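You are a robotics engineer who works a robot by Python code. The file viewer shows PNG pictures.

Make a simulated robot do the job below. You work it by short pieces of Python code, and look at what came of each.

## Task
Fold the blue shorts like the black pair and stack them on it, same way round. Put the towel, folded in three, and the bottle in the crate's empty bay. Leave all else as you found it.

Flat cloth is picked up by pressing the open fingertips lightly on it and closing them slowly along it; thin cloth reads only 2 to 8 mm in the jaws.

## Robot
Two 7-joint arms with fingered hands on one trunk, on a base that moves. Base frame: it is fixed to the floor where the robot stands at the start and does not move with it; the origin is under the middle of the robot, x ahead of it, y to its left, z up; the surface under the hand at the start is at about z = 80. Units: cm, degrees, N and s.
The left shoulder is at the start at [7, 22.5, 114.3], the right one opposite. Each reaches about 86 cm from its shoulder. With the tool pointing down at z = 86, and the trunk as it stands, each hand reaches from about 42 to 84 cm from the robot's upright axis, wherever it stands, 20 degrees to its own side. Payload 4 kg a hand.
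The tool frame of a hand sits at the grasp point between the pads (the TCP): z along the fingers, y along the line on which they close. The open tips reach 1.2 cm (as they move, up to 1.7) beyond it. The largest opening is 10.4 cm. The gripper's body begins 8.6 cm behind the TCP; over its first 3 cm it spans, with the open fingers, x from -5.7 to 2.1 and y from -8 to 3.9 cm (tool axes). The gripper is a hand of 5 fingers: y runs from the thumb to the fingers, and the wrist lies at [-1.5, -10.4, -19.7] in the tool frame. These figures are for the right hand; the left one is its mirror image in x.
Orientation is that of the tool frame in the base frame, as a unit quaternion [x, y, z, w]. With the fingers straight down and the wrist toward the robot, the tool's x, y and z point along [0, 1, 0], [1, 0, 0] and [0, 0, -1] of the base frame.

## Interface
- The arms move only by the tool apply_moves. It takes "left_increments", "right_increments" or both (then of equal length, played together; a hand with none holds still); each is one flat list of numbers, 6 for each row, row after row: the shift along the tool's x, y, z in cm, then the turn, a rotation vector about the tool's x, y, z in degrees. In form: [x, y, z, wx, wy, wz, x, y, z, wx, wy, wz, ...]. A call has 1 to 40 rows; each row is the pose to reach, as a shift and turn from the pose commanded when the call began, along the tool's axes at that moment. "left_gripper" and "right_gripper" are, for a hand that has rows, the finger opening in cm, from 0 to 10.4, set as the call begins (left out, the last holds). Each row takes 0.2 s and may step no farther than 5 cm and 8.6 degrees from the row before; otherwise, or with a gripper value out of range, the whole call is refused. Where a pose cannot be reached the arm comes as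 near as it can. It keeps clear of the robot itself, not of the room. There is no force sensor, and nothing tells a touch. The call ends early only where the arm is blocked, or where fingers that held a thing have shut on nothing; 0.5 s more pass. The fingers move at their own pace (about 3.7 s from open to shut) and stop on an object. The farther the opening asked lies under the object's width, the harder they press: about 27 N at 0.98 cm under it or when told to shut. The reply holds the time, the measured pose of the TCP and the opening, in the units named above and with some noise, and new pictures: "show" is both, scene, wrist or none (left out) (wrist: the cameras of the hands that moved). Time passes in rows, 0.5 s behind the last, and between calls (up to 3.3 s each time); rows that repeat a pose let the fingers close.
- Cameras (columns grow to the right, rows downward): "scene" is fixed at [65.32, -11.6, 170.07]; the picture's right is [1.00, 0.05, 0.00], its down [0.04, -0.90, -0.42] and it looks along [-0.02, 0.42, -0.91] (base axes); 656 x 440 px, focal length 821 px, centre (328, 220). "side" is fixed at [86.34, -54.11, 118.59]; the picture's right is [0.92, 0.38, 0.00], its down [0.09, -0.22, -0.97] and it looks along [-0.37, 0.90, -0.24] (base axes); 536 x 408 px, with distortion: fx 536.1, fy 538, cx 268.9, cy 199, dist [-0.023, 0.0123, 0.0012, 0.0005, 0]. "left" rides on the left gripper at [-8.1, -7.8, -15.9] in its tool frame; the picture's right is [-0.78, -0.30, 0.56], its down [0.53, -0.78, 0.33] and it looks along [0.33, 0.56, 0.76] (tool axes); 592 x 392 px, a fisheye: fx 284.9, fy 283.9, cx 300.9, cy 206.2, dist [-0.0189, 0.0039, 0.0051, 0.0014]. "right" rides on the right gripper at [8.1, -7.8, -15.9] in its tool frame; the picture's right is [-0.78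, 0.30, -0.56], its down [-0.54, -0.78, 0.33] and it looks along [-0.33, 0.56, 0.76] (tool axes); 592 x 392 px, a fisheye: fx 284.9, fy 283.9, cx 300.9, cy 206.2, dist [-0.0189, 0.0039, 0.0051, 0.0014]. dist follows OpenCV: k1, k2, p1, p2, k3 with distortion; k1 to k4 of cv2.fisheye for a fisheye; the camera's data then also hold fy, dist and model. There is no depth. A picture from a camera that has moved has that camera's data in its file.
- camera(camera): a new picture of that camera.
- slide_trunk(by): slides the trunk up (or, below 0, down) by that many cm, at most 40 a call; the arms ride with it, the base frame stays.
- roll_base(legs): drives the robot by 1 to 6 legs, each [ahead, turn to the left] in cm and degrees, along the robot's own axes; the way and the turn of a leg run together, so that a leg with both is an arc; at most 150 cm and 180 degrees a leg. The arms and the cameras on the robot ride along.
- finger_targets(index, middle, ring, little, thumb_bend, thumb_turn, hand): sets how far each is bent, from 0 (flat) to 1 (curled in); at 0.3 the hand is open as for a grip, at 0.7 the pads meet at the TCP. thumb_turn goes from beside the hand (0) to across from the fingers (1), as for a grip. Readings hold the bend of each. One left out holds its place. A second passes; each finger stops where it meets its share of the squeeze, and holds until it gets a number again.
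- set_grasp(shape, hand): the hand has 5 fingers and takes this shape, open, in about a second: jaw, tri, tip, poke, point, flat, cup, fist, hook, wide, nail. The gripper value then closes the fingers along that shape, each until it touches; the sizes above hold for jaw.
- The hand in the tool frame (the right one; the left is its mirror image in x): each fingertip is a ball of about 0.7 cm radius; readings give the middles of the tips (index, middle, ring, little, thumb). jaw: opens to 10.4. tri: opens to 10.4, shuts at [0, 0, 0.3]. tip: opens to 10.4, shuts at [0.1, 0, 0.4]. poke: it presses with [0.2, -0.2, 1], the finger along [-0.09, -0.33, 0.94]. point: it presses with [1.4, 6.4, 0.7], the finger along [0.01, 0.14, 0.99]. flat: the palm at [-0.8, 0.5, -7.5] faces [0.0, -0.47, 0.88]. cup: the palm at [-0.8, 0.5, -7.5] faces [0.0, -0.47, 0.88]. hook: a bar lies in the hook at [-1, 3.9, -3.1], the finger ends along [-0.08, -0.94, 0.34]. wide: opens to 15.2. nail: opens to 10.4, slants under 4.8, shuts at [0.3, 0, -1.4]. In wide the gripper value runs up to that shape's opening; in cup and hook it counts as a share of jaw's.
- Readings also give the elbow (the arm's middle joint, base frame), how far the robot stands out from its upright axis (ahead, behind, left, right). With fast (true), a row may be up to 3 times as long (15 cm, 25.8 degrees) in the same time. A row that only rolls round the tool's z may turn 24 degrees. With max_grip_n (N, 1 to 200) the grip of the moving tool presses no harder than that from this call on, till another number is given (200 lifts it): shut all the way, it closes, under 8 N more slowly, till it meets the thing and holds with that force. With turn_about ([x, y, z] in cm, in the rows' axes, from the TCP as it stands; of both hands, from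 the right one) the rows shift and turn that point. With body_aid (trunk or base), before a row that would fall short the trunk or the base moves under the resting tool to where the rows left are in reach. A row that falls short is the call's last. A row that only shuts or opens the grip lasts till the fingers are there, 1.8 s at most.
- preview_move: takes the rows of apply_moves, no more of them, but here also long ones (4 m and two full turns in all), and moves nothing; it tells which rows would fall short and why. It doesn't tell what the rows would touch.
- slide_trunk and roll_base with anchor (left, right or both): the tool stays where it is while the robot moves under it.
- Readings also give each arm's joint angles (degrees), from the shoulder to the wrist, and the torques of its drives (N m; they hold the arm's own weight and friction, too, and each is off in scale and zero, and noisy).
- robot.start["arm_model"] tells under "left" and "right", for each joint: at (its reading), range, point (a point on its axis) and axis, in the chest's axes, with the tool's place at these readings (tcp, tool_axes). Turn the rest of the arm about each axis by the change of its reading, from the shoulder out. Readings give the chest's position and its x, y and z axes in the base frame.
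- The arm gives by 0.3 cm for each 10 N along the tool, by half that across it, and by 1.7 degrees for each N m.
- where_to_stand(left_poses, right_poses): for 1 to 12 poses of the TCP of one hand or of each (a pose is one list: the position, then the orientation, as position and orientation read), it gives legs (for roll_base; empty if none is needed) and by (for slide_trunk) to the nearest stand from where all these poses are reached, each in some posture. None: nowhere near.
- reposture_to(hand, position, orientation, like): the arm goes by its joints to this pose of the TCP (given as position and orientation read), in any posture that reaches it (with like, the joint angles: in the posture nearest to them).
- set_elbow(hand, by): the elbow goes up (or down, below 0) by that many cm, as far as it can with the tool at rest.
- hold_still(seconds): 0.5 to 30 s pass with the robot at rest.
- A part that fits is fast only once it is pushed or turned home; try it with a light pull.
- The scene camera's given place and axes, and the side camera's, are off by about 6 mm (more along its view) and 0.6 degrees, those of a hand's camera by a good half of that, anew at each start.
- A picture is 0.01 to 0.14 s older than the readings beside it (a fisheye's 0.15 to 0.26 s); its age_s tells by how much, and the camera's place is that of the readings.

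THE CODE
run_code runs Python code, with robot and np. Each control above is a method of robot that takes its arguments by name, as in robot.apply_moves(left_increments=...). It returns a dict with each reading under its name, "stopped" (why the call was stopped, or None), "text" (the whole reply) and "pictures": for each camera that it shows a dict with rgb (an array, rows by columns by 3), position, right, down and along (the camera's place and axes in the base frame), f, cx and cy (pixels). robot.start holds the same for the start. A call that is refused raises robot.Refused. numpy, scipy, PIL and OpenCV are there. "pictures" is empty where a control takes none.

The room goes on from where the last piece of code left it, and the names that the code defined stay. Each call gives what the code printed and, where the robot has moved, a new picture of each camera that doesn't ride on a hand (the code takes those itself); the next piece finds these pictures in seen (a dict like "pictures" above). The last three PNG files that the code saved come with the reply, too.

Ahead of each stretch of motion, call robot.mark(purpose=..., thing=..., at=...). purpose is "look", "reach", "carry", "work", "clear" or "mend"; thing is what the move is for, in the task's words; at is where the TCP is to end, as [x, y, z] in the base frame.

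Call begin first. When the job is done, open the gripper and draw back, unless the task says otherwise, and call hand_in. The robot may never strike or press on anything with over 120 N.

Request:
begin()

```text
The code runs in /workdir/runs/start0.
time: 0.0
left_position: [47.22, 31.36, 100.75]
left_orientation: [0.707, 0.707, -0.001, -0.001]
left_gripper_width: 10.36
left_shape: jaw
left_bend: [0.3, 0.3, 0.3, 0.3, 0.3, 0.97]
left_fingertips: [[-0.63, 5.86, 0.24], [1.07, 5.88, 0.36], [2.76, 6.03, -0.06], [4.27, 5.68, -1.94], [0.03, -5.9, 0.19]]
left_joint angles: [47.2, 69.4, -27.5, 127.1, 64.1, -89.8, 44.0]
left_joint torques: [9.41, 6.48, 6.78, 0.23, -0.6, 0.62, -0.01]
left_elbow: [17.4, 53.1, 107.1]
right_position: [52.75, -13.14, 104.73]
right_orientation: [0.707, 0.707, 0.0, 0.0]
right_gripper_width: 10.36
right_shape: jaw
right_bend: [0.3, 0.3, 0.3, 0.3, 0.3, 0.97]
right_fingertips: [[0.67, 5.82, 0.29], [-1.03, 5.98, 0.44], [-2.8, 5.96, 0.01], [-4.3, 5.67, -1.8], [-0.06, -5.85, 0.21]]
right_joint angles: [102.0, 43.0, -85.2, 115.5, -111.7, 86.7, -107.6]
right_joint torques: [14.45, -0.92, 7.39, -1.54, -0.88, -0.33, -0.1]
right_elbow: [31.9, -43.5, 119.8]
trunk travel left (down, up): [-63.8, 30.2]
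robot x, y, heading: [0.21, -0.12, -0.1]
stands out: [60.0, 27.0, 61.0, 50.0]
chest position: [0.02, 0.01, 114.32]
chest axes: [[1.0, 0.0, -0.0002], [0.0, 1.0, -0.0001], [0.0002, 0.0001, 1.0]]
at 0 s; pictures: scene, side
```

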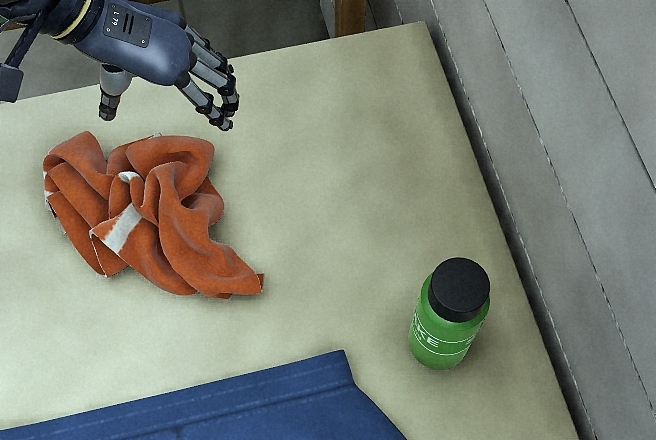

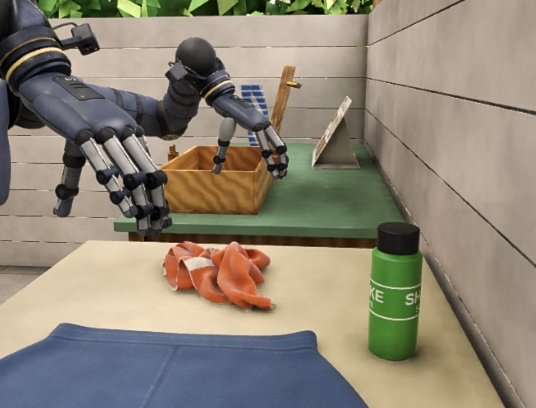

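```python
import numpy as np, cv2, json
from PIL import Image
print(robot.start.keys())
print(robot.start['arm_model'])
for k,v in robot.start['pictures'].items():
    print(k,{a:b for a,b in v.items() if a!='rgb'})
def save(p,name,s=2):
    im=p['rgb'] if isinstance(p,dict) else p
    Image.fromarray(im).resize((int(im.shape[1]*s),int(im.shape[0]*s)),Image.LANCZOS).save(name)
L0=robot.camera(camera='left'); R0=robot.camera(camera='right')
print(L0['text'])
L0=L0['pictures']['left'];R0=R0['pictures']['right']
print({a:b for a,b in L0.items() if a!='rgb'})
save(L0,'l.png');save(R0,'r.png');save(robot.start['pictures']['side'],'s.png')
```

```text
dict_keys(['stopped', 'text', 'time', 'left_position', 'left_orientation', 'left_gripper_width', 'left_shape', 'left_bend', 'left_fingertips', 'left_joint angles', 'left_joint torques', 'left_elbow', 'right_position', 'right_orientation', 'right_gripper_width', 'right_shape', 'right_bend', 'right_fingertips', 'right_joint angles', 'right_joint torques', 'right_elbow', 'trunk travel left (down, up)', 'robot x, y, heading', 'stands out', 'chest position', 'chest axes', 'pictures', 'arm_model'])
{'left': {'at': [47.19, 69.37, -27.47, 127.09, 64.08, -89.84, 43.98], 'range': [[-66.0, 170.0], [-23.0, 147.0], [-147.0, 147.0], [2.0, 144.0], [-164.0, 164.0], [-115.0, 115.0], [-172.0, 172.0]], 'point': [[6.98, 15.49, 0.01], [6.98, 22.49, 0.01], [9.54, 31.76, -2.36], [17.35, 53.05, -7.17], [24.6, 47.46, -2.86], [36.78, 32.83, 6.2], [40.08, 32.83, 1.8]], 'axis': [[0.0, -1.0, -0.0001], [0.6794, -0.0001, 0.7338], [-0.2585, -0.9359, 0.2393], [0.2959, -0.3125, -0.9026], [-0.5777, 0.694, -0.4297], [-0.5549, -0.7199, -0.4168], [-0.6003, -0.0004, 0.7998]], 'slides': [False, False, False, False, False, False, False], 'tcp': [47.19, 31.34, -13.55],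 'tool_axes': [[-0.0006, 1.0, 0.0], [1.0, 0.0006, -0.0019], [-0.0019, 0.0, -1.0]]}, 'right': {'at': [102.02, 42.98, -85.21, 115.53, -111.71, 86.74, -107.62], 'range': [[-66.0, 170.0], [-23.0, 147.0], [-147.0, 147.0], [2.0, 144.0], [-164.0, 164.0], [-115.0, 115.0], [-172.0, 172.0]], 'point': [[6.98, -15.51, 0.01], [6.98, -22.51, 0.01], [14.07, -29.26, 1.52], [31.89, -43.55, 5.48], [36.47, -34.71, 7.3], [42.28, -14.65, 10.16], [45.59, -14.65, 5.77]], 'axis': [[0.0, -1.0, -0.0001], [0.2085, 0.0001, -0.978], [0.7156, -0.6817, 0.1525], [-0.2634, -0.0612, 0.9627], [0.2755, 0.9517, 0.1359], [-0.7615, 0.3023, -0.5734], [0.6015, -0.0003, -0.7989]], 'slides': [False, False, False, False, False, False, False], 'tcp': [52.71, -13.16, -9.57], 'tool_axes': [[-0.0002, 1.0, -0.0005], [1.0, 0.0002, -0.0004], [-0.0004, -0.0005, -1.0]]}}
scene {'position': array([ 65.32, -11.6 , 170.07]), 'right': array([0.9988, 0.048 , 0.    ]), 'down': array([ 0.0435, -0.9046, -0.4241]), 'along': array([-0.0204,  0.4236, -0.9056]), 'f': 821.1, 'cx': 328.0, 'cy': 220.0, 'age_s': 0.053}
right {'position': array([ 44.94,  -4.99, 120.57]), 'right': array([ 0.2974, -0.7756,  0.5569]), 'down': array([-0.7772, -0.5354, -0.3307]), 'along': array([ 0.5546, -0.3344, -0.7619]), 'f': 284.9, 'cx': 300.9, 'cy': 206.2, 'fy': 283.9, 'dist': array([-0.0189,  0.0039,  0.0051,  0.0014]), 'model': 'fisheye', 'age_s': 0.22}
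left {'position': array([ 39.46,  23.21, 116.62]), 'right': array([-0.2972, -0.7766, -0.5555]), 'down': array([-0.7785,  0.534 , -0.33  ]), 'along': array([ 0.5529,  0.3344, -0.7632]), 'f': 284.9, 'cx': 300.9, 'cy': 206.2, 'fy': 283.9, 'dist': array([-0.0189,  0.0039,  0.0051,  0.0014]), 'model': 'fisheye', 'age_s': 0.243}
side {'position': array([ 86.34, -54.11, 118.59]), 'right': array([0.9243, 0.3818, 0.    ]), 'down': array([ 0.0903, -0.2186, -0.9716]), 'along': array([-0.3709,  0.898 , -0.2365]), 'f': 536.1, 'cx': 268.9, 'cy': 199.0, 'fy': 538.0, 'dist': array([-0.023 ,  0.0123,  0.0012,  0.0005,  0.    ]), 'model': 'radial', 'age_s': 0.027}
taken
{'position': array([ 39.46,  23.21, 116.62]), 'right': array([-0.2972, -0.7766, -0.5555]), 'down': array([-0.7785,  0.534 , -0.33  ]), 'along': array([ 0.5529,  0.3344, -0.7632]), 'f': 284.9, 'cx': 300.9, 'cy': 206.2, 'fy': 283.9, 'dist': array([-0.0189,  0.0039,  0.0051,  0.0014]), 'model': 'fisheye', 'age_s': 0.243}
at 0 s; pictures: l.png, r.png, s.png
```

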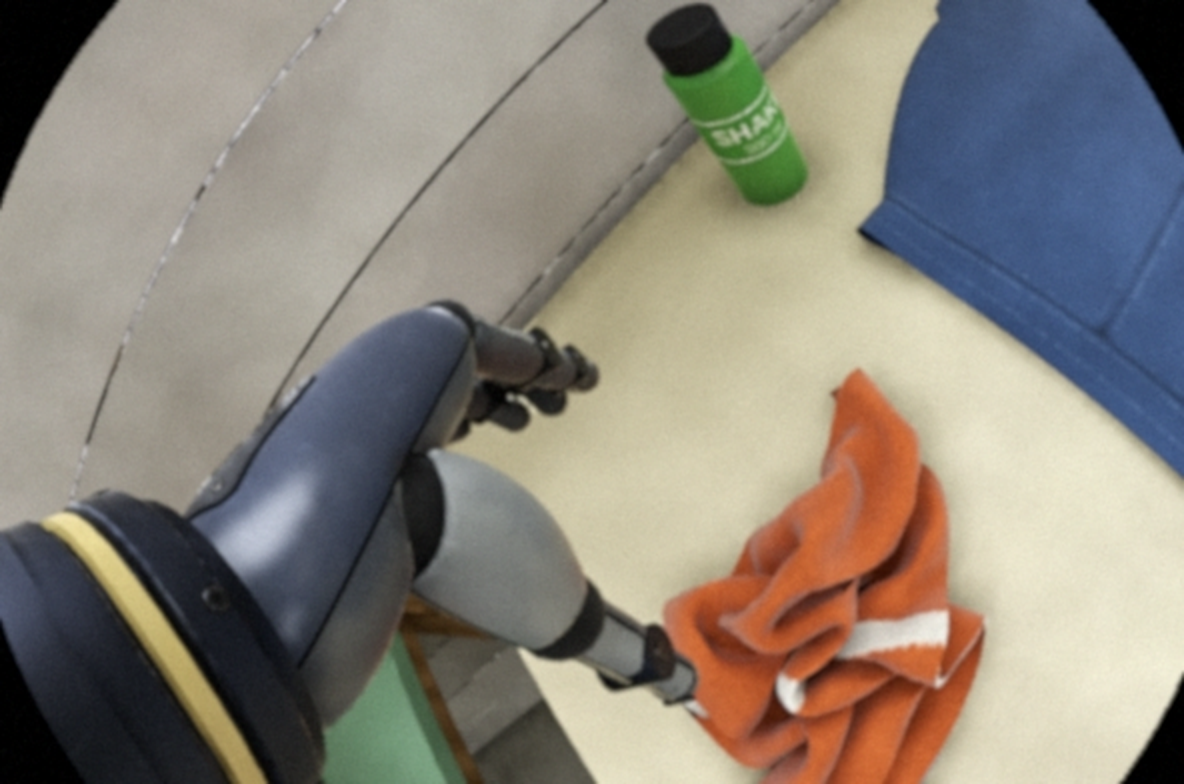

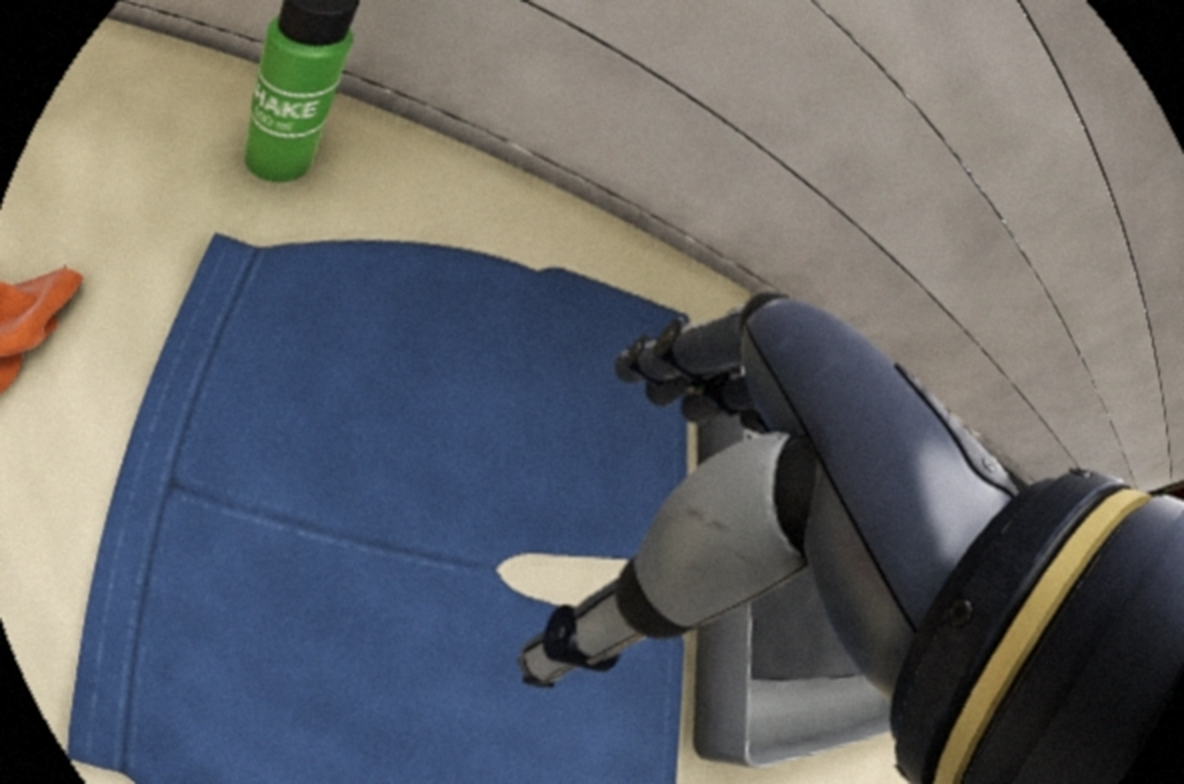

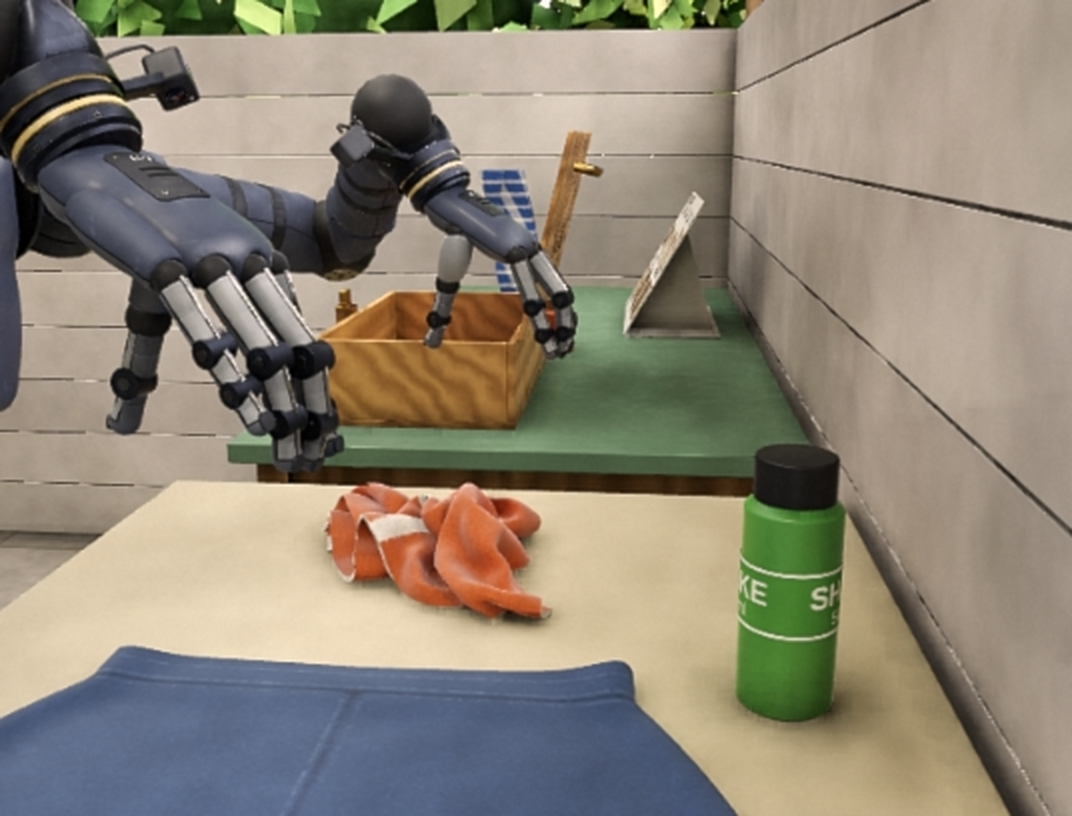

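```python
from scipy.spatial.transform import Rotation as Rot, Slerp
def proj(c,P):
    P=np.asarray(P,float); d=P-c['position']
    x=d@c['right'];y=d@c['down'];z=d@c['along']
    fy=c.get('fy',c['f']); m=c.get('model')
    if m=='fisheye':
        r=np.hypot(x,y); th=np.arctan2(r,z);k=c['dist']
        td=th*(1+k[0]*th**2+k[1]*th**4+k[2]*th**6+k[3]*th**8)
        s=td/np.maximum(r,1e-9)
        u=c['f']*x*s+c['cx'];v=fy*y*s+c['cy']; bad=th>1.15
    else:
        bad=z<1
        z=np.maximum(z,1e-3);a=x/z;b=y/z
        if m=='radial':
            k=c['dist'];r2=a*a+b*b; bad=bad|(r2>1)
            g=1+k[0]*r2+k[1]*r2**2+k[4]*r2**3
            a,b=a*g+2*k[2]*a*b+k[3]*(r2+2*a*a),b*g+k[2]*(r2+2*b*b)+2*k[3]*a*b
        u=c['f']*a+c['cx'];v=fy*b+c['cy']
    u=np.where(bad,-1e4,u);v=np.where(bad,-1e4,v)
    return np.stack([u,v],-1)
def ray(c,u,v):
    fy=c.get('fy',c['f']);m=c.get('model')
    K=np.array([[c['f'],0,c['cx']],[0,fy,c['cy']],[0,0,1.]])
    p=np.array([[[u,v]]],float)
    if m=='fisheye': a,b=cv2.fisheye.undistortPoints(p,K,np.array(c['dist']))[0,0]
    elif m=='radial': a,b=cv2.undistortPoints(p,K,np.array(c['dist']))[0,0]
    else: a,b=(u-c['cx'])/c['f'],(v-c['cy'])/fy
    d=a*c['right']+b*c['down']+c['along']
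    return d/np.linalg.norm(d)
def onz(c,u,v,z=80):
    d=ray(c,u,v);return c['position']+d*(z-c['position'][2])/d[2]
def tri(*obs):
    A=np.zeros((3,3));b=np.zeros(3);rs=[]
    for c,u,v in obs:
        d=ray(c,u,v);M=np.eye(3)-np.outer(d,d);A+=M;b+=M@c['position'];rs.append((M,c['position']))
    P=np.linalg.solve(A,b)
    return P.round(2),[round(float(np.linalg.norm(M@(P-o))),2) for M,o in rs]
def ortho(c,xr,yr,z=80,s=8,grid=10):
    # picture: x up, y left
    xs=np.arange(xr[1],xr[0],-1/s);ys=np.arange(yr[1],yr[0],-1/s)
    X,Y=np.meshgrid(xs,ys,indexing='ij')
    uv=proj(c,np.stack([X,Y,np.full_like(X,z)],-1)).astype(np.float32)
    im=cv2.remap(c['rgb'],uv[...,0],uv[...,1],cv2.INTER_CUBIC).copy()
    if grid:
        ov=im.copy()
        for x in range(int(np.ceil(xr[0]/grid))*grid,int(xr[1])+1,grid):
            r=int((xr[1]-x)*s);cv2.line(ov,(0,r),(im.shape[1],r),(255,255,255),1);cv2.putText(im,str(x),(2,r-2),0,0.45,(255,0,255),1);cv2.putText(ov,str(x),(2,r-2),0,0.45,(255,0,255),1)
        for y in range(int(np.ceil(yr[0]/grid))*grid,int(yr[1])+1,grid):
            q=int((yr[1]-y)*s);cv2.line(ov,(q,0),(q,im.shape[0]),(255,255,255),1);cv2.putText(im,str(y),(q+2,12),0,0.45,(255,0,255),1);cv2.putText(ov,str(y),(q+2,12),0,0.45,(255,0,255),1)
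        im=cv2.addWeighted(im,0.7,ov,0.3,0)
    return im
S0=robot.start['pictures']['scene'];D0=robot.start['pictures']['side']
save(ortho(R0,(10,110),(-100,50)),'o1.png',1)
save(ortho(S0,(10,110),(-30,80)),'o2.png',1)
save(ortho(L0,(10,110),(-30,110)),'o3.png',1)
print(tri((S0,344,350),(D0,314,331),(R0,108,117),(L0,430,115)))
print(tri((S0,264,292),(D0,275,307),(R0,34,134),(L0,429,184)))
print(tri((S0,424,22),(D0,422,250)))
```

```text
(array([65.65, 13.69, 81.9 ]), [0.29, 0.26, 0.51, 0.51])
(array([56.4 , 20.64, 81.52]), [0.25, 0.5, 1.09, 0.62])
(array([74.92, 60.71, 80.33]), [0.01, 0.01])
at 0 s; pictures: o1.png, o2.png, o3.png
```

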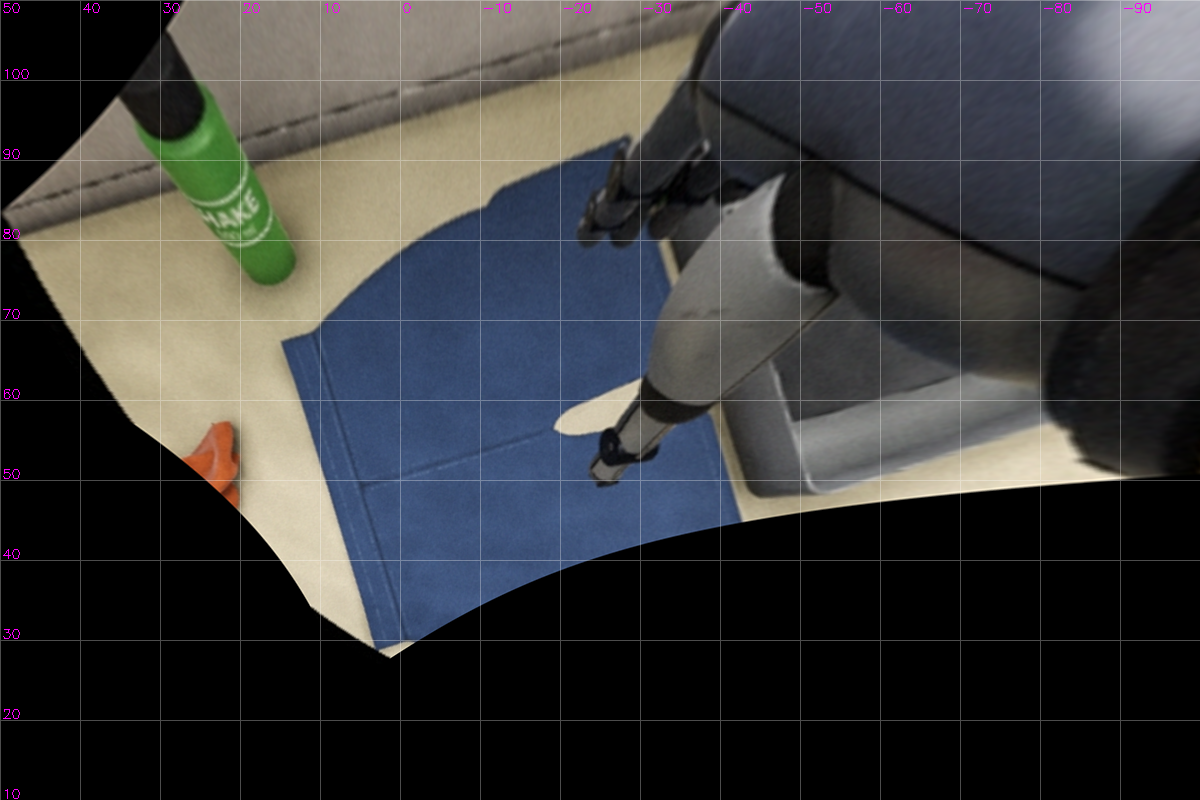

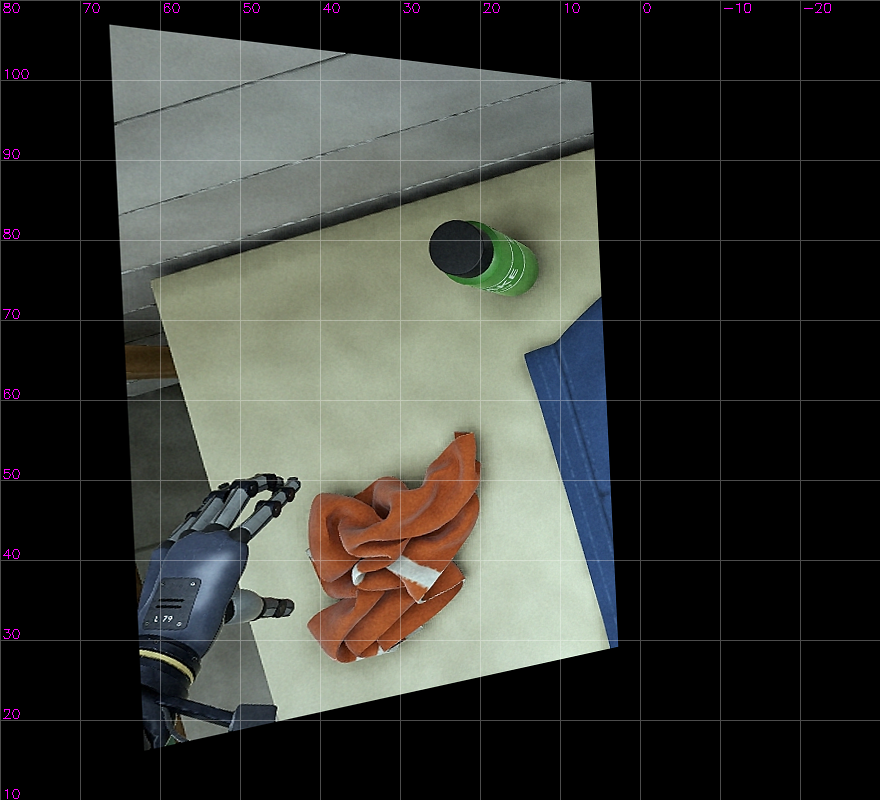

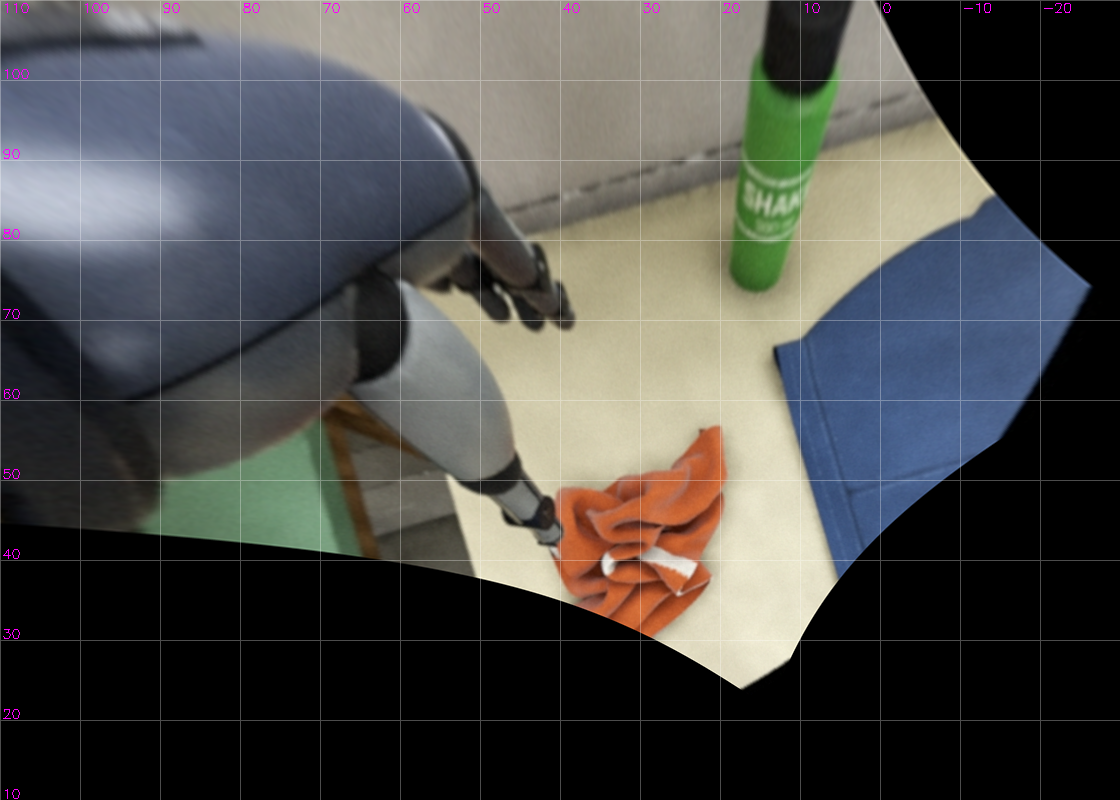

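```python
A=np.radians(16.7)
TR=Rot.from_rotvec([0,0,A]).as_matrix()
def T(p): return (np.asarray(p,float)@TR)      # base->table
def B(p): return (np.asarray(p,float)@TR.T)    # table->base
for n,c,u,v in [('FL',D0,88,240.5),('front',D0,0,304),('BL',D0,422,250),('BL s',S0,424,22),('left s',S0,0,104),('back s',S0,580,439),('back d',D0,506,407),('waistN',D0,62,323),('waistF',D0,314,331),('hemF',R0,343,158),('crotch',R0,249,285),('waistN r',R0,35,379)]:
    print(n,onz(c,u,v).round(1),T(onz(c,u,v)).round(1))
print(T(tri((S0,460,286),(D0,398,228),(L0,343,14))[0]),tri((S0,460,286),(D0,398,228),(L0,343,14)))
print(robot.start['text'])
```

```text
FL [ 2.5 39.  80. ] [13.6 36.7 80. ]
front [12.2  5.8 80. ] [13.4  2.  80. ]
BL [74.8 61.7 80. ] [89.4 37.6 80. ]
BL s [74.9 61.  80. ] [89.3 36.9 80. ]
left s [20.  45.1 80. ] [32.1 37.4 80. ]
back s [91.6  5.8 80. ] [ 89.5 -20.8  80. ]
back d [91.   7.7 80. ] [ 89.4 -18.8  80. ]
waistN [27.1  4.4 80. ] [27.2 -3.5 80. ]
waistF [64.3 17.1 80. ] [66.5 -2.1 80. ]
hemF [ 92.9 -28.4  80. ] [ 80.8 -53.9  80. ]
crotch [ 56.5 -19.4  80. ] [ 48.5 -34.8  80. ]
waistN r [28.8  2.8 80. ] [28.4 -5.6 80. ]
[77.43729131 -6.85139504 97.86      ] (array([76.14, 15.69, 97.86]), [0.32, 0.12, 0.38])
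time: 0.0
left_position: [47.22, 31.36, 100.75]
left_orientation: [0.707, 0.707, -0.001, -0.001]
left_gripper_width: 10.36
left_shape: jaw
left_bend: [0.3, 0.3, 0.3, 0.3, 0.3, 0.97]
left_fingertips: [[-0.63, 5.86, 0.24], [1.07, 5.88, 0.36], [2.76, 6.03, -0.06], [4.27, 5.68, -1.94], [0.03, -5.9, 0.19]]
left_joint angles: [47.2, 69.4, -27.5, 127.1, 64.1, -89.8, 44.0]
left_joint torques: [9.41, 6.48, 6.78, 0.23, -0.6, 0.62, -0.01]
left_elbow: [17.4, 53.1, 107.1]
right_position: [52.75, -13.14, 104.73]
right_orientation: [0.707, 0.707, 0.0, 0.0]
right_gripper_width: 10.36
right_shape: jaw
right_bend: [0.3, 0.3, 0.3, 0.3, 0.3, 0.97]
right_fingertips: [[0.67, 5.82, 0.29], [-1.03, 5.98, 0.44], [-2.8, 5.96, 0.01], [-4.3, 5.67, -1.8], [-0.06, -5.85, 0.21]]
right_joint angles: [102.0, 43.0, -85.2, 115.5, -111.7, 86.7, -107.6]
right_joint torques: [14.45, -0.92, 7.39, -1.54, -0.88, -0.33, -0.1]
right_elbow: [31.9, -43.5, 119.8]
trunk travel left (down, up): [-63.8, 30.2]
robot x, y, heading: [0.21, -0.12, -0.1]
stands out: [60.0, 27.0, 61.0, 50.0]
chest position: [0.02, 0.01, 114.32]
chest axes: [[1.0, 0.0, -0.0002], [0.0, 1.0, -0.0001], [0.0002, 0.0001, 1.0]]
at 0 s; pictures: none, as the robot has not moved
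```

```python
RD=Rot.from_matrix(np.array([[0,1,0],[1,0,0],[0,0,-1.]]).T)
RT=Rot.from_rotvec([0,0,A])
def ori(yaw=0,pitch=0,roll=0):
    # table frame yaw; pitch>0: fingers lean forward (along hand's heading); roll>0: fingers lean to the left
    return RT*Rot.from_euler('z',yaw,degrees=True)*Rot.from_euler('x',roll,degrees=True)*Rot.from_euler('y',-pitch,degrees=True)*RD
last=robot.start
cmd={h:(np.array(last[h+'_position'],float),Rot.from_quat(last[h+'_orientation'])) for h in('left','right')}
def sync(r=None,hands=('left','right')):
    r=r or last
    for h in hands: cmd[h]=(np.array(r[h+'_position'],float),Rot.from_quat(r[h+'_orientation']))
def state(r=None):
    r=r or last
    for h in('left','right'):
        print(h,'T',T(r[h+'_position']).round(2),'cmdT',T(cmd[h][0]).round(2),'angerr',round(np.degrees((Rot.from_quat(r[h+'_orientation'])*cmd[h][1].inv()).magnitude()),1),'w',r[h+'_gripper_width'],'q',r[h+'_joint angles'],'elb',T(r[h+'_elbow']).round(0))
    print('t',r['time'],'stopped',r['stopped'],'base',r['robot x, y, heading'],'chest',r['chest position'])
def dense(h,wps,step,astep,start=None):
    # wps: list of (table pos, Rot); returns a function of s and per-segment row needs
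    p0,r0=start or cmd[h]; P=[p0];Rr=[r0]
    for p,r in wps: P.append(B(p));Rr.append(r if r is not None else Rr[-1])
    need=[max(np.linalg.norm(P[i+1]-P[i])/step,np.degrees((Rr[i+1]*Rr[i].inv()).magnitude())/astep,1e-3) for i in range(len(wps))]
    return P,Rr,need
def plan(left=None,right=None,step=3.5,astep=7,hold=0,start=None):
    W={h:w for h,w in(('left',left),('right',right)) if w}
    D={h:dense(h,w,step,astep,start and start[h]) for h,w in W.items()}
    n=np.ceil(np.max([D[h][2] for h in D],axis=0)).astype(int)
    out={}
    for h,(P,Rr,_) in D.items():
        o=[]
        for i,k in enumerate(n):
            rv=(Rr[i+1]*Rr[i].inv()).as_rotvec()
            for j in range(1,k+1): o.append((P[i]+(P[i+1]-P[i])*j/k,Rot.from_rotvec(rv*j/k)*Rr[i]))
        out[h]=o+[o[-1]]*hold
    return out
def rows(h,poses):
    p0,r0=cmd[h];o=[]
    for p,r in poses: o+=list(r0.inv().apply(p-p0))+list(np.degrees((r0.inv()*r).as_rotvec()))
    return [round(float(x),3) for x in o]
def pv(pl):
    n=len(next(iter(pl.values())))
    idx=np.unique(np.linspace(0,n-1,min(n,40)).round().astype(int))
    r=robot.preview_move(**{h+'_increments':rows(h,[pl[h][i] for i in idx]) for h in pl});print(n,'rows:',r['text']);return r
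def run(pl,lg=None,rg=None,quiet=False,**kw):
    global last
    n=len(next(iter(pl.values())))
    for a in range(0,n,40):
        args={h+'_increments':rows(h,pl[h][a:a+40]) for h in pl}
        if lg is not None: args['left_gripper']=lg
        if rg is not None: args['right_gripper']=rg
        last=robot.apply_moves(**args,**kw)
        for h in pl: cmd[h]=pl[h][min(a+40,n)-1]
        if last['stopped']:
            print('STOPPED',last['text']);sync(hands=list(pl));break
    if not quiet: state()
    return last
def cam(n): return robot.camera(camera=n)['pictures'][n]
def tortho(c,ur,vr,z=80,s=8,grid=10):
    c2=dict(c)
    for k in('position','right','down','along'): c2[k]=T(c[k])
    return ortho(c2,ur,vr,z,s,grid)
pl=plan(right=[((48,-48,118),ori(-50,10))])
pv(pl)
```

```text
7 rows: every row is in reach
right fingertips at the last pose, as now bent (base frame): [[64.9, -34.8, 118.7], [64.1, -36.3, 118.7], [63.1, -37.7, 119.1], [61.8, -38.7, 120.9], [54.9, -29.0, 116.8]]
at 0 s; pictures: scene, side
```

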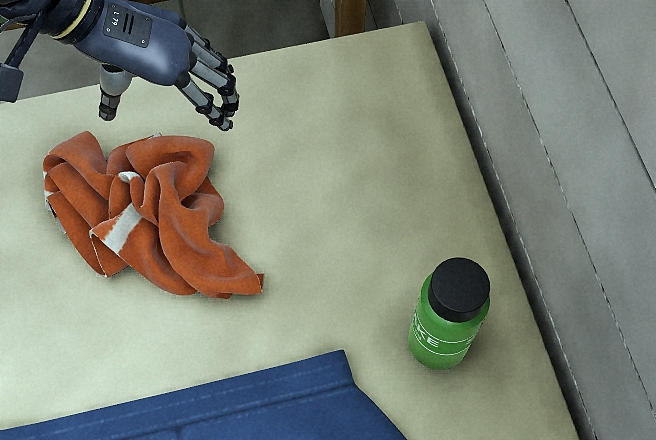

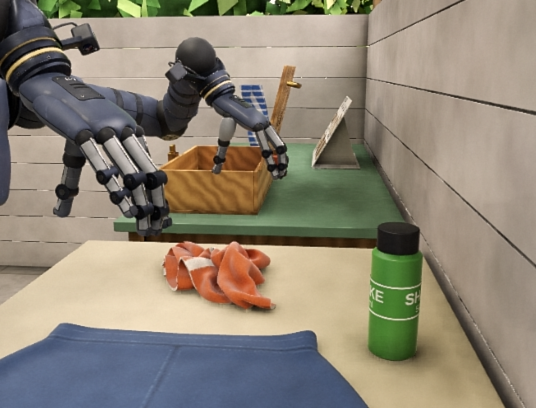

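```python
def handcam(h,p,r):
    c0=R0 if h=='right' else L0
    p0=np.array(robot.start[h+'_position']);r0=Rot.from_quat(robot.start[h+'_orientation'])
    d=r*r0.inv();c=dict(c0)
    c['position']=B(p)+d.apply(c0['position']-p0)
    for k in('right','down','along'): c[k]=d.apply(c0[k])
    return c
pts=[(33,-56,85),(75,-56,85),(33,-95,85),(75,-95,85),(33,-120,80),(80,-120,80),(16,-54,80)]
for p,r in [((48,-48,118),ori(-50,10)),((45,-70,115),ori(-70,0)),((42,-72,115),ori(-60,-10)),((40,-75,112),ori(-60,0)),((35,-75,115),ori(-70,0))]:
    c=handcam('right',p,r);print(p,T(c['position']).round(0),proj(c,B(pts)).round(0).tolist())
    pv(plan(right=[(p,r)]))
```

```text
(48, -48, 118) [ 48. -35. 132.] [[257.0, 375.0], [163.0, 175.0], [366.0, 290.0], [293.0, 157.0], [389.0, 263.0], [325.0, 149.0], [280.0, 442.0]]
7 rows: every row is in reach
right fingertips at the last pose, as now bent (base frame): [[64.9, -34.8, 118.7], [64.1, -36.3, 118.7], [63.1, -37.7, 119.1], [61.8, -38.7, 120.9], [54.9, -29.0, 116.8]]
(45, -70, 115) [ 50. -60. 131.] [[192.0, 400.0], [26.0, 194.0], [321.0, 249.0], [197.0, 96.0], [355.0, 195.0], [250.0, 69.0], [247.0, 447.0]]
13 rows: every row is in reach
right fingertips at the last pose, as now bent (base frame): [[67.2, -58.4, 114.7], [65.9, -59.5, 114.6], [64.5, -60.5, 115.0], [63.2, -61.3, 116.9], [59.7, -49.4, 114.8]]
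(42, -72, 115) [ 47. -64. 132.] [[161.0, 357.0], [51.0, 133.0], [330.0, 240.0], [234.0, 66.0], [381.0, 194.0], [298.0, 48.0], [206.0, 418.0]]
14 rows: every row is in reach
right fingertips at the last pose, as now bent (base frame): [[65.4, -60.3, 113.7], [64.3, -61.6, 113.6], [63.2, -62.9, 114.0], [62.3, -64.1, 115.9], [56.7, -52.9, 115.9]]
(40, -75, 112) [ 43. -64. 128.] [[128.0, 395.0], [11.0, 145.0], [308.0, 261.0], [201.0, 83.0], [358.0, 213.0], [265.0, 69.0], [187.0, 464.0]]
14 rows: every row is in reach
right fingertips at the last pose, as now bent (base frame): [[64.5, -63.9, 111.7], [63.4, -65.2, 111.6], [62.2, -66.4, 112.0], [61.1, -67.4, 113.9], [55.6, -56.3, 111.8]]
(35, -75, 115) [ 40. -65. 131.] [[124.0, 379.0], [-17.0, 164.0], [276.0, 227.0], [154.0, 73.0], [324.0, 176.0], [218.0, 50.0], [192.0, 440.0]]
15 rows: every row is in reach
right fingertips at the last pose, as now bent (base frame): [[59.0, -66.1, 114.7], [57.7, -67.2, 114.6], [56.4, -68.2, 115.0], [55.0, -68.9, 116.9], [51.5, -57.1, 114.8]]
at 0 s; pictures: scene, side
```

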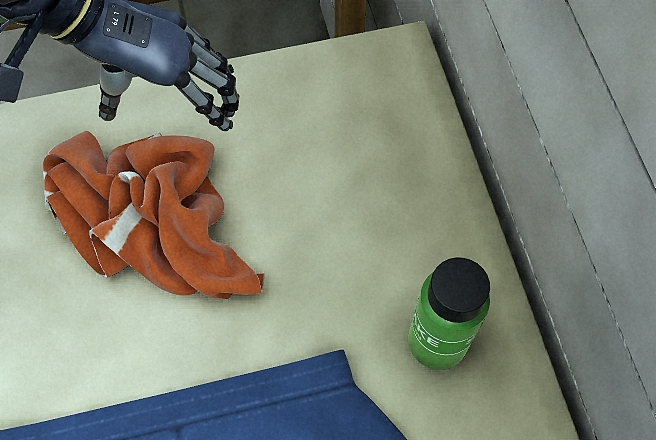

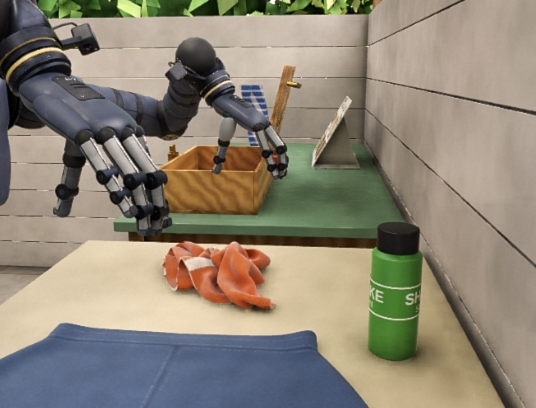

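```python
p=(38,-70,115)
robot.mark(purpose='look',thing='crate and black pair of shorts',at=B(p).tolist())
run(plan(right=[(p,ori(-65,-3))]))
R1=cam('right');save(R1,'r.png');save(tortho(R1,(0,100),(-140,-10)),'o1.png',1)
```

```text
left T [ 54.26  16.45 100.73] cmdT [ 54.24  16.47 100.75] angerr 0.0 w 10.36 q [47.1, 69.4, -27.5, 127.1, 64.0, -89.7, 44.0] elb [ 32.  46. 107.]
right T [ 38.   -70.1  115.03] cmdT [ 38. -70. 115.] angerr 0.2 w 10.36 q [111.7, 64.4, -82.6, 70.5, -117.3, 96.4, -133.8] elb [  6. -55. 120.]
t 3.1 stopped None base [0.21, -0.12, -0.1] chest [0.03, -0.01, 114.37]
at 3 s; pictures: scene, side, r.png, o1.png
```

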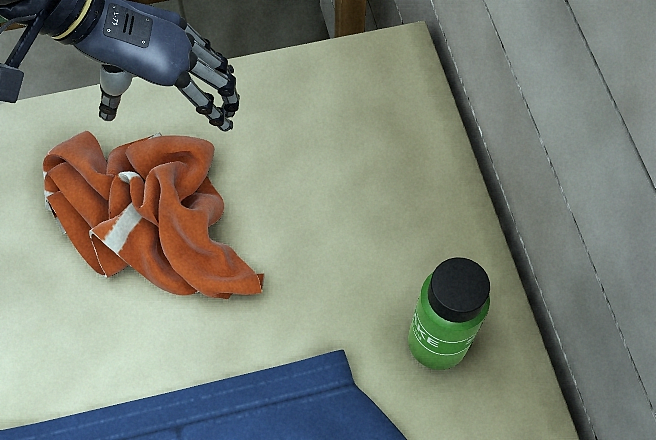

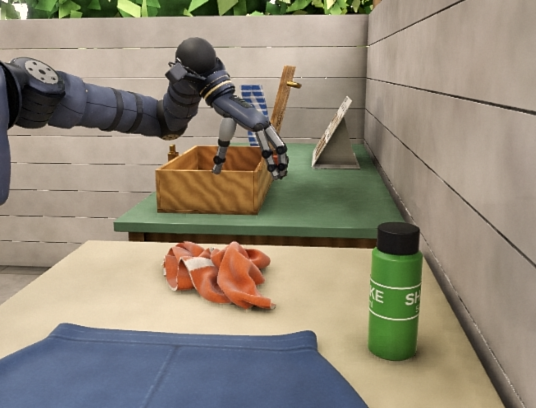

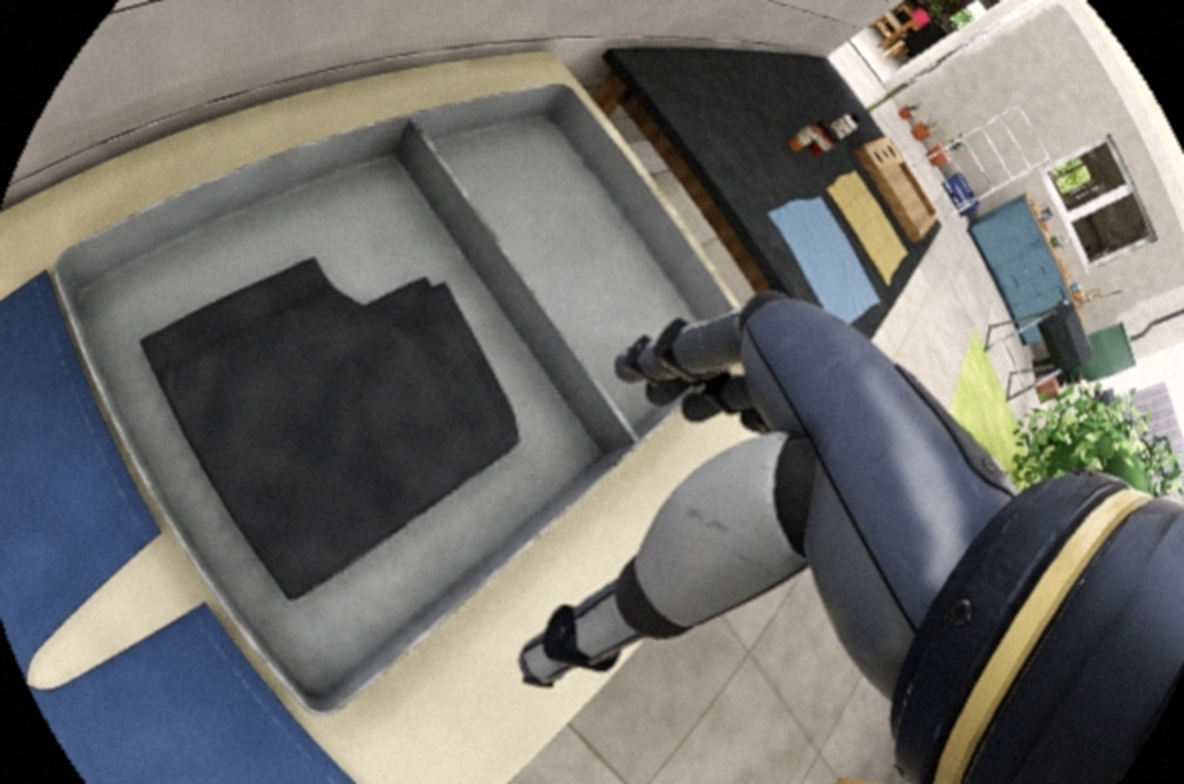

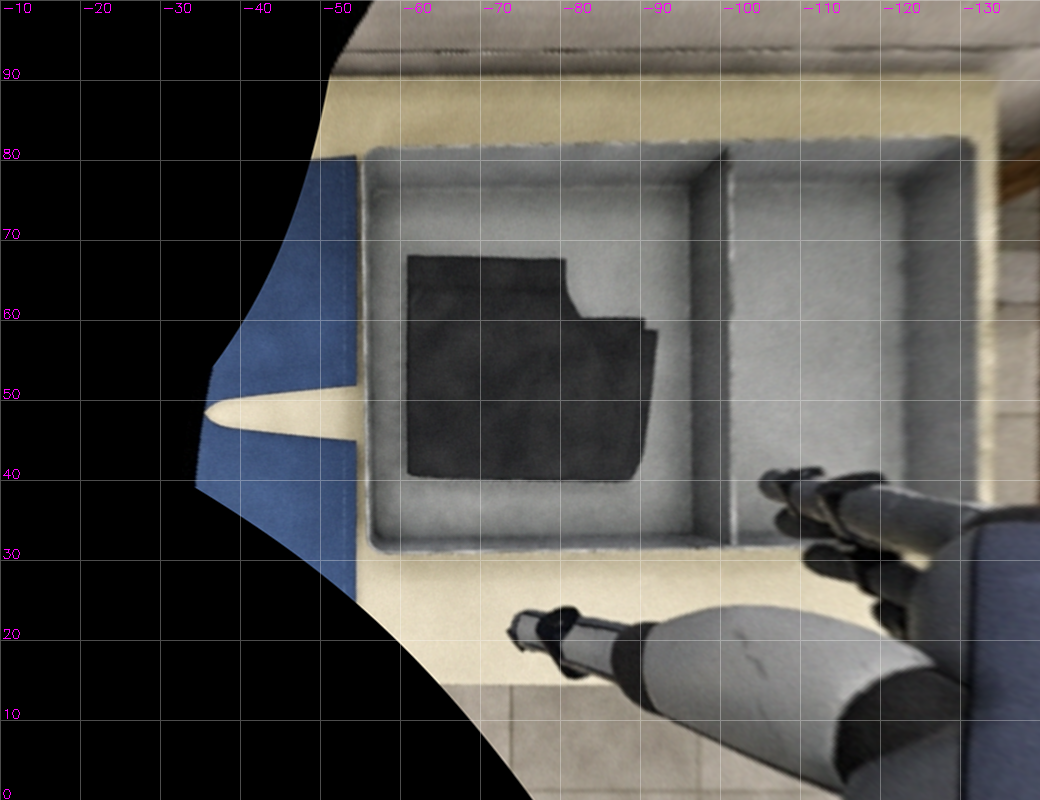

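```python
def camavg(n,k=8):
    cs=[cam(n) for _ in range(k)]
    c=dict(cs[0]);c['f32']=np.mean([x['rgb'].astype(np.float32) for x in cs],0);c['rgb']=c['f32'].round().astype(np.uint8)
    for key in('position','right','down','along'): c[key]=np.mean([x[key] for x in cs],0)
    return c
R1=camavg('right',24)
e=dict(R1);e['rgb']=np.clip((R1['f32']-20)*5,0,255).astype(np.uint8)
save(tortho(e,(34,74),(-98,-56),z=81,s=22,grid=0),'o1.png',1)
save(e['rgb'][110:320,50:280],'r.png',4)
```

```text
at 3 s; pictures: o1.png, r.png
```

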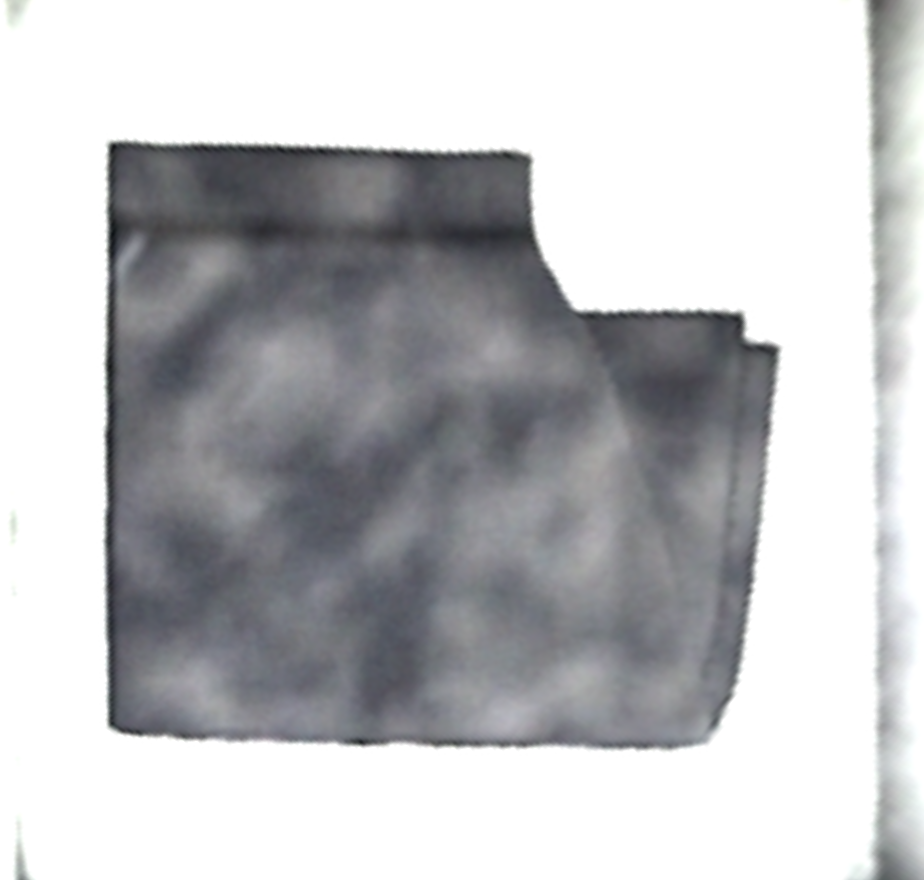

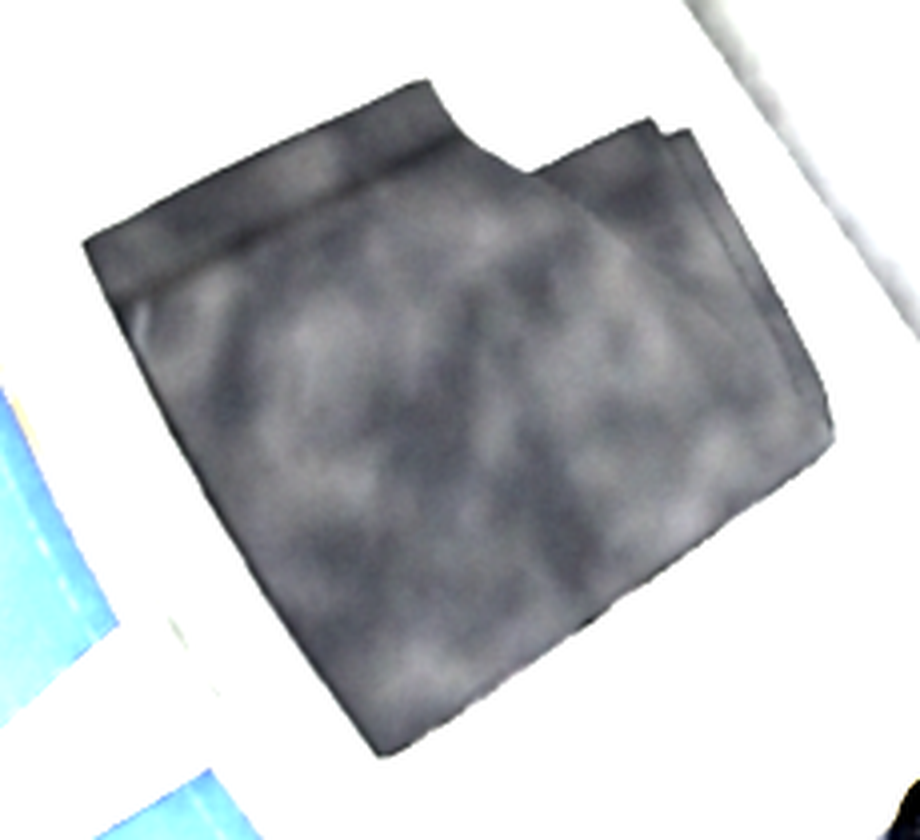

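```python
S1=camavg('scene',12);D1=camavg('side',12);L1=camavg('left',12)
save(S1['rgb'][110:320,20:290],'a.png',4)
save(D1['rgb'][220:408,30:380],'b.png',3.5)
save(L1['rgb'][60:392,300:592],'c.png',3)
```

```text
at 3 s; pictures: a.png, b.png, c.png
```

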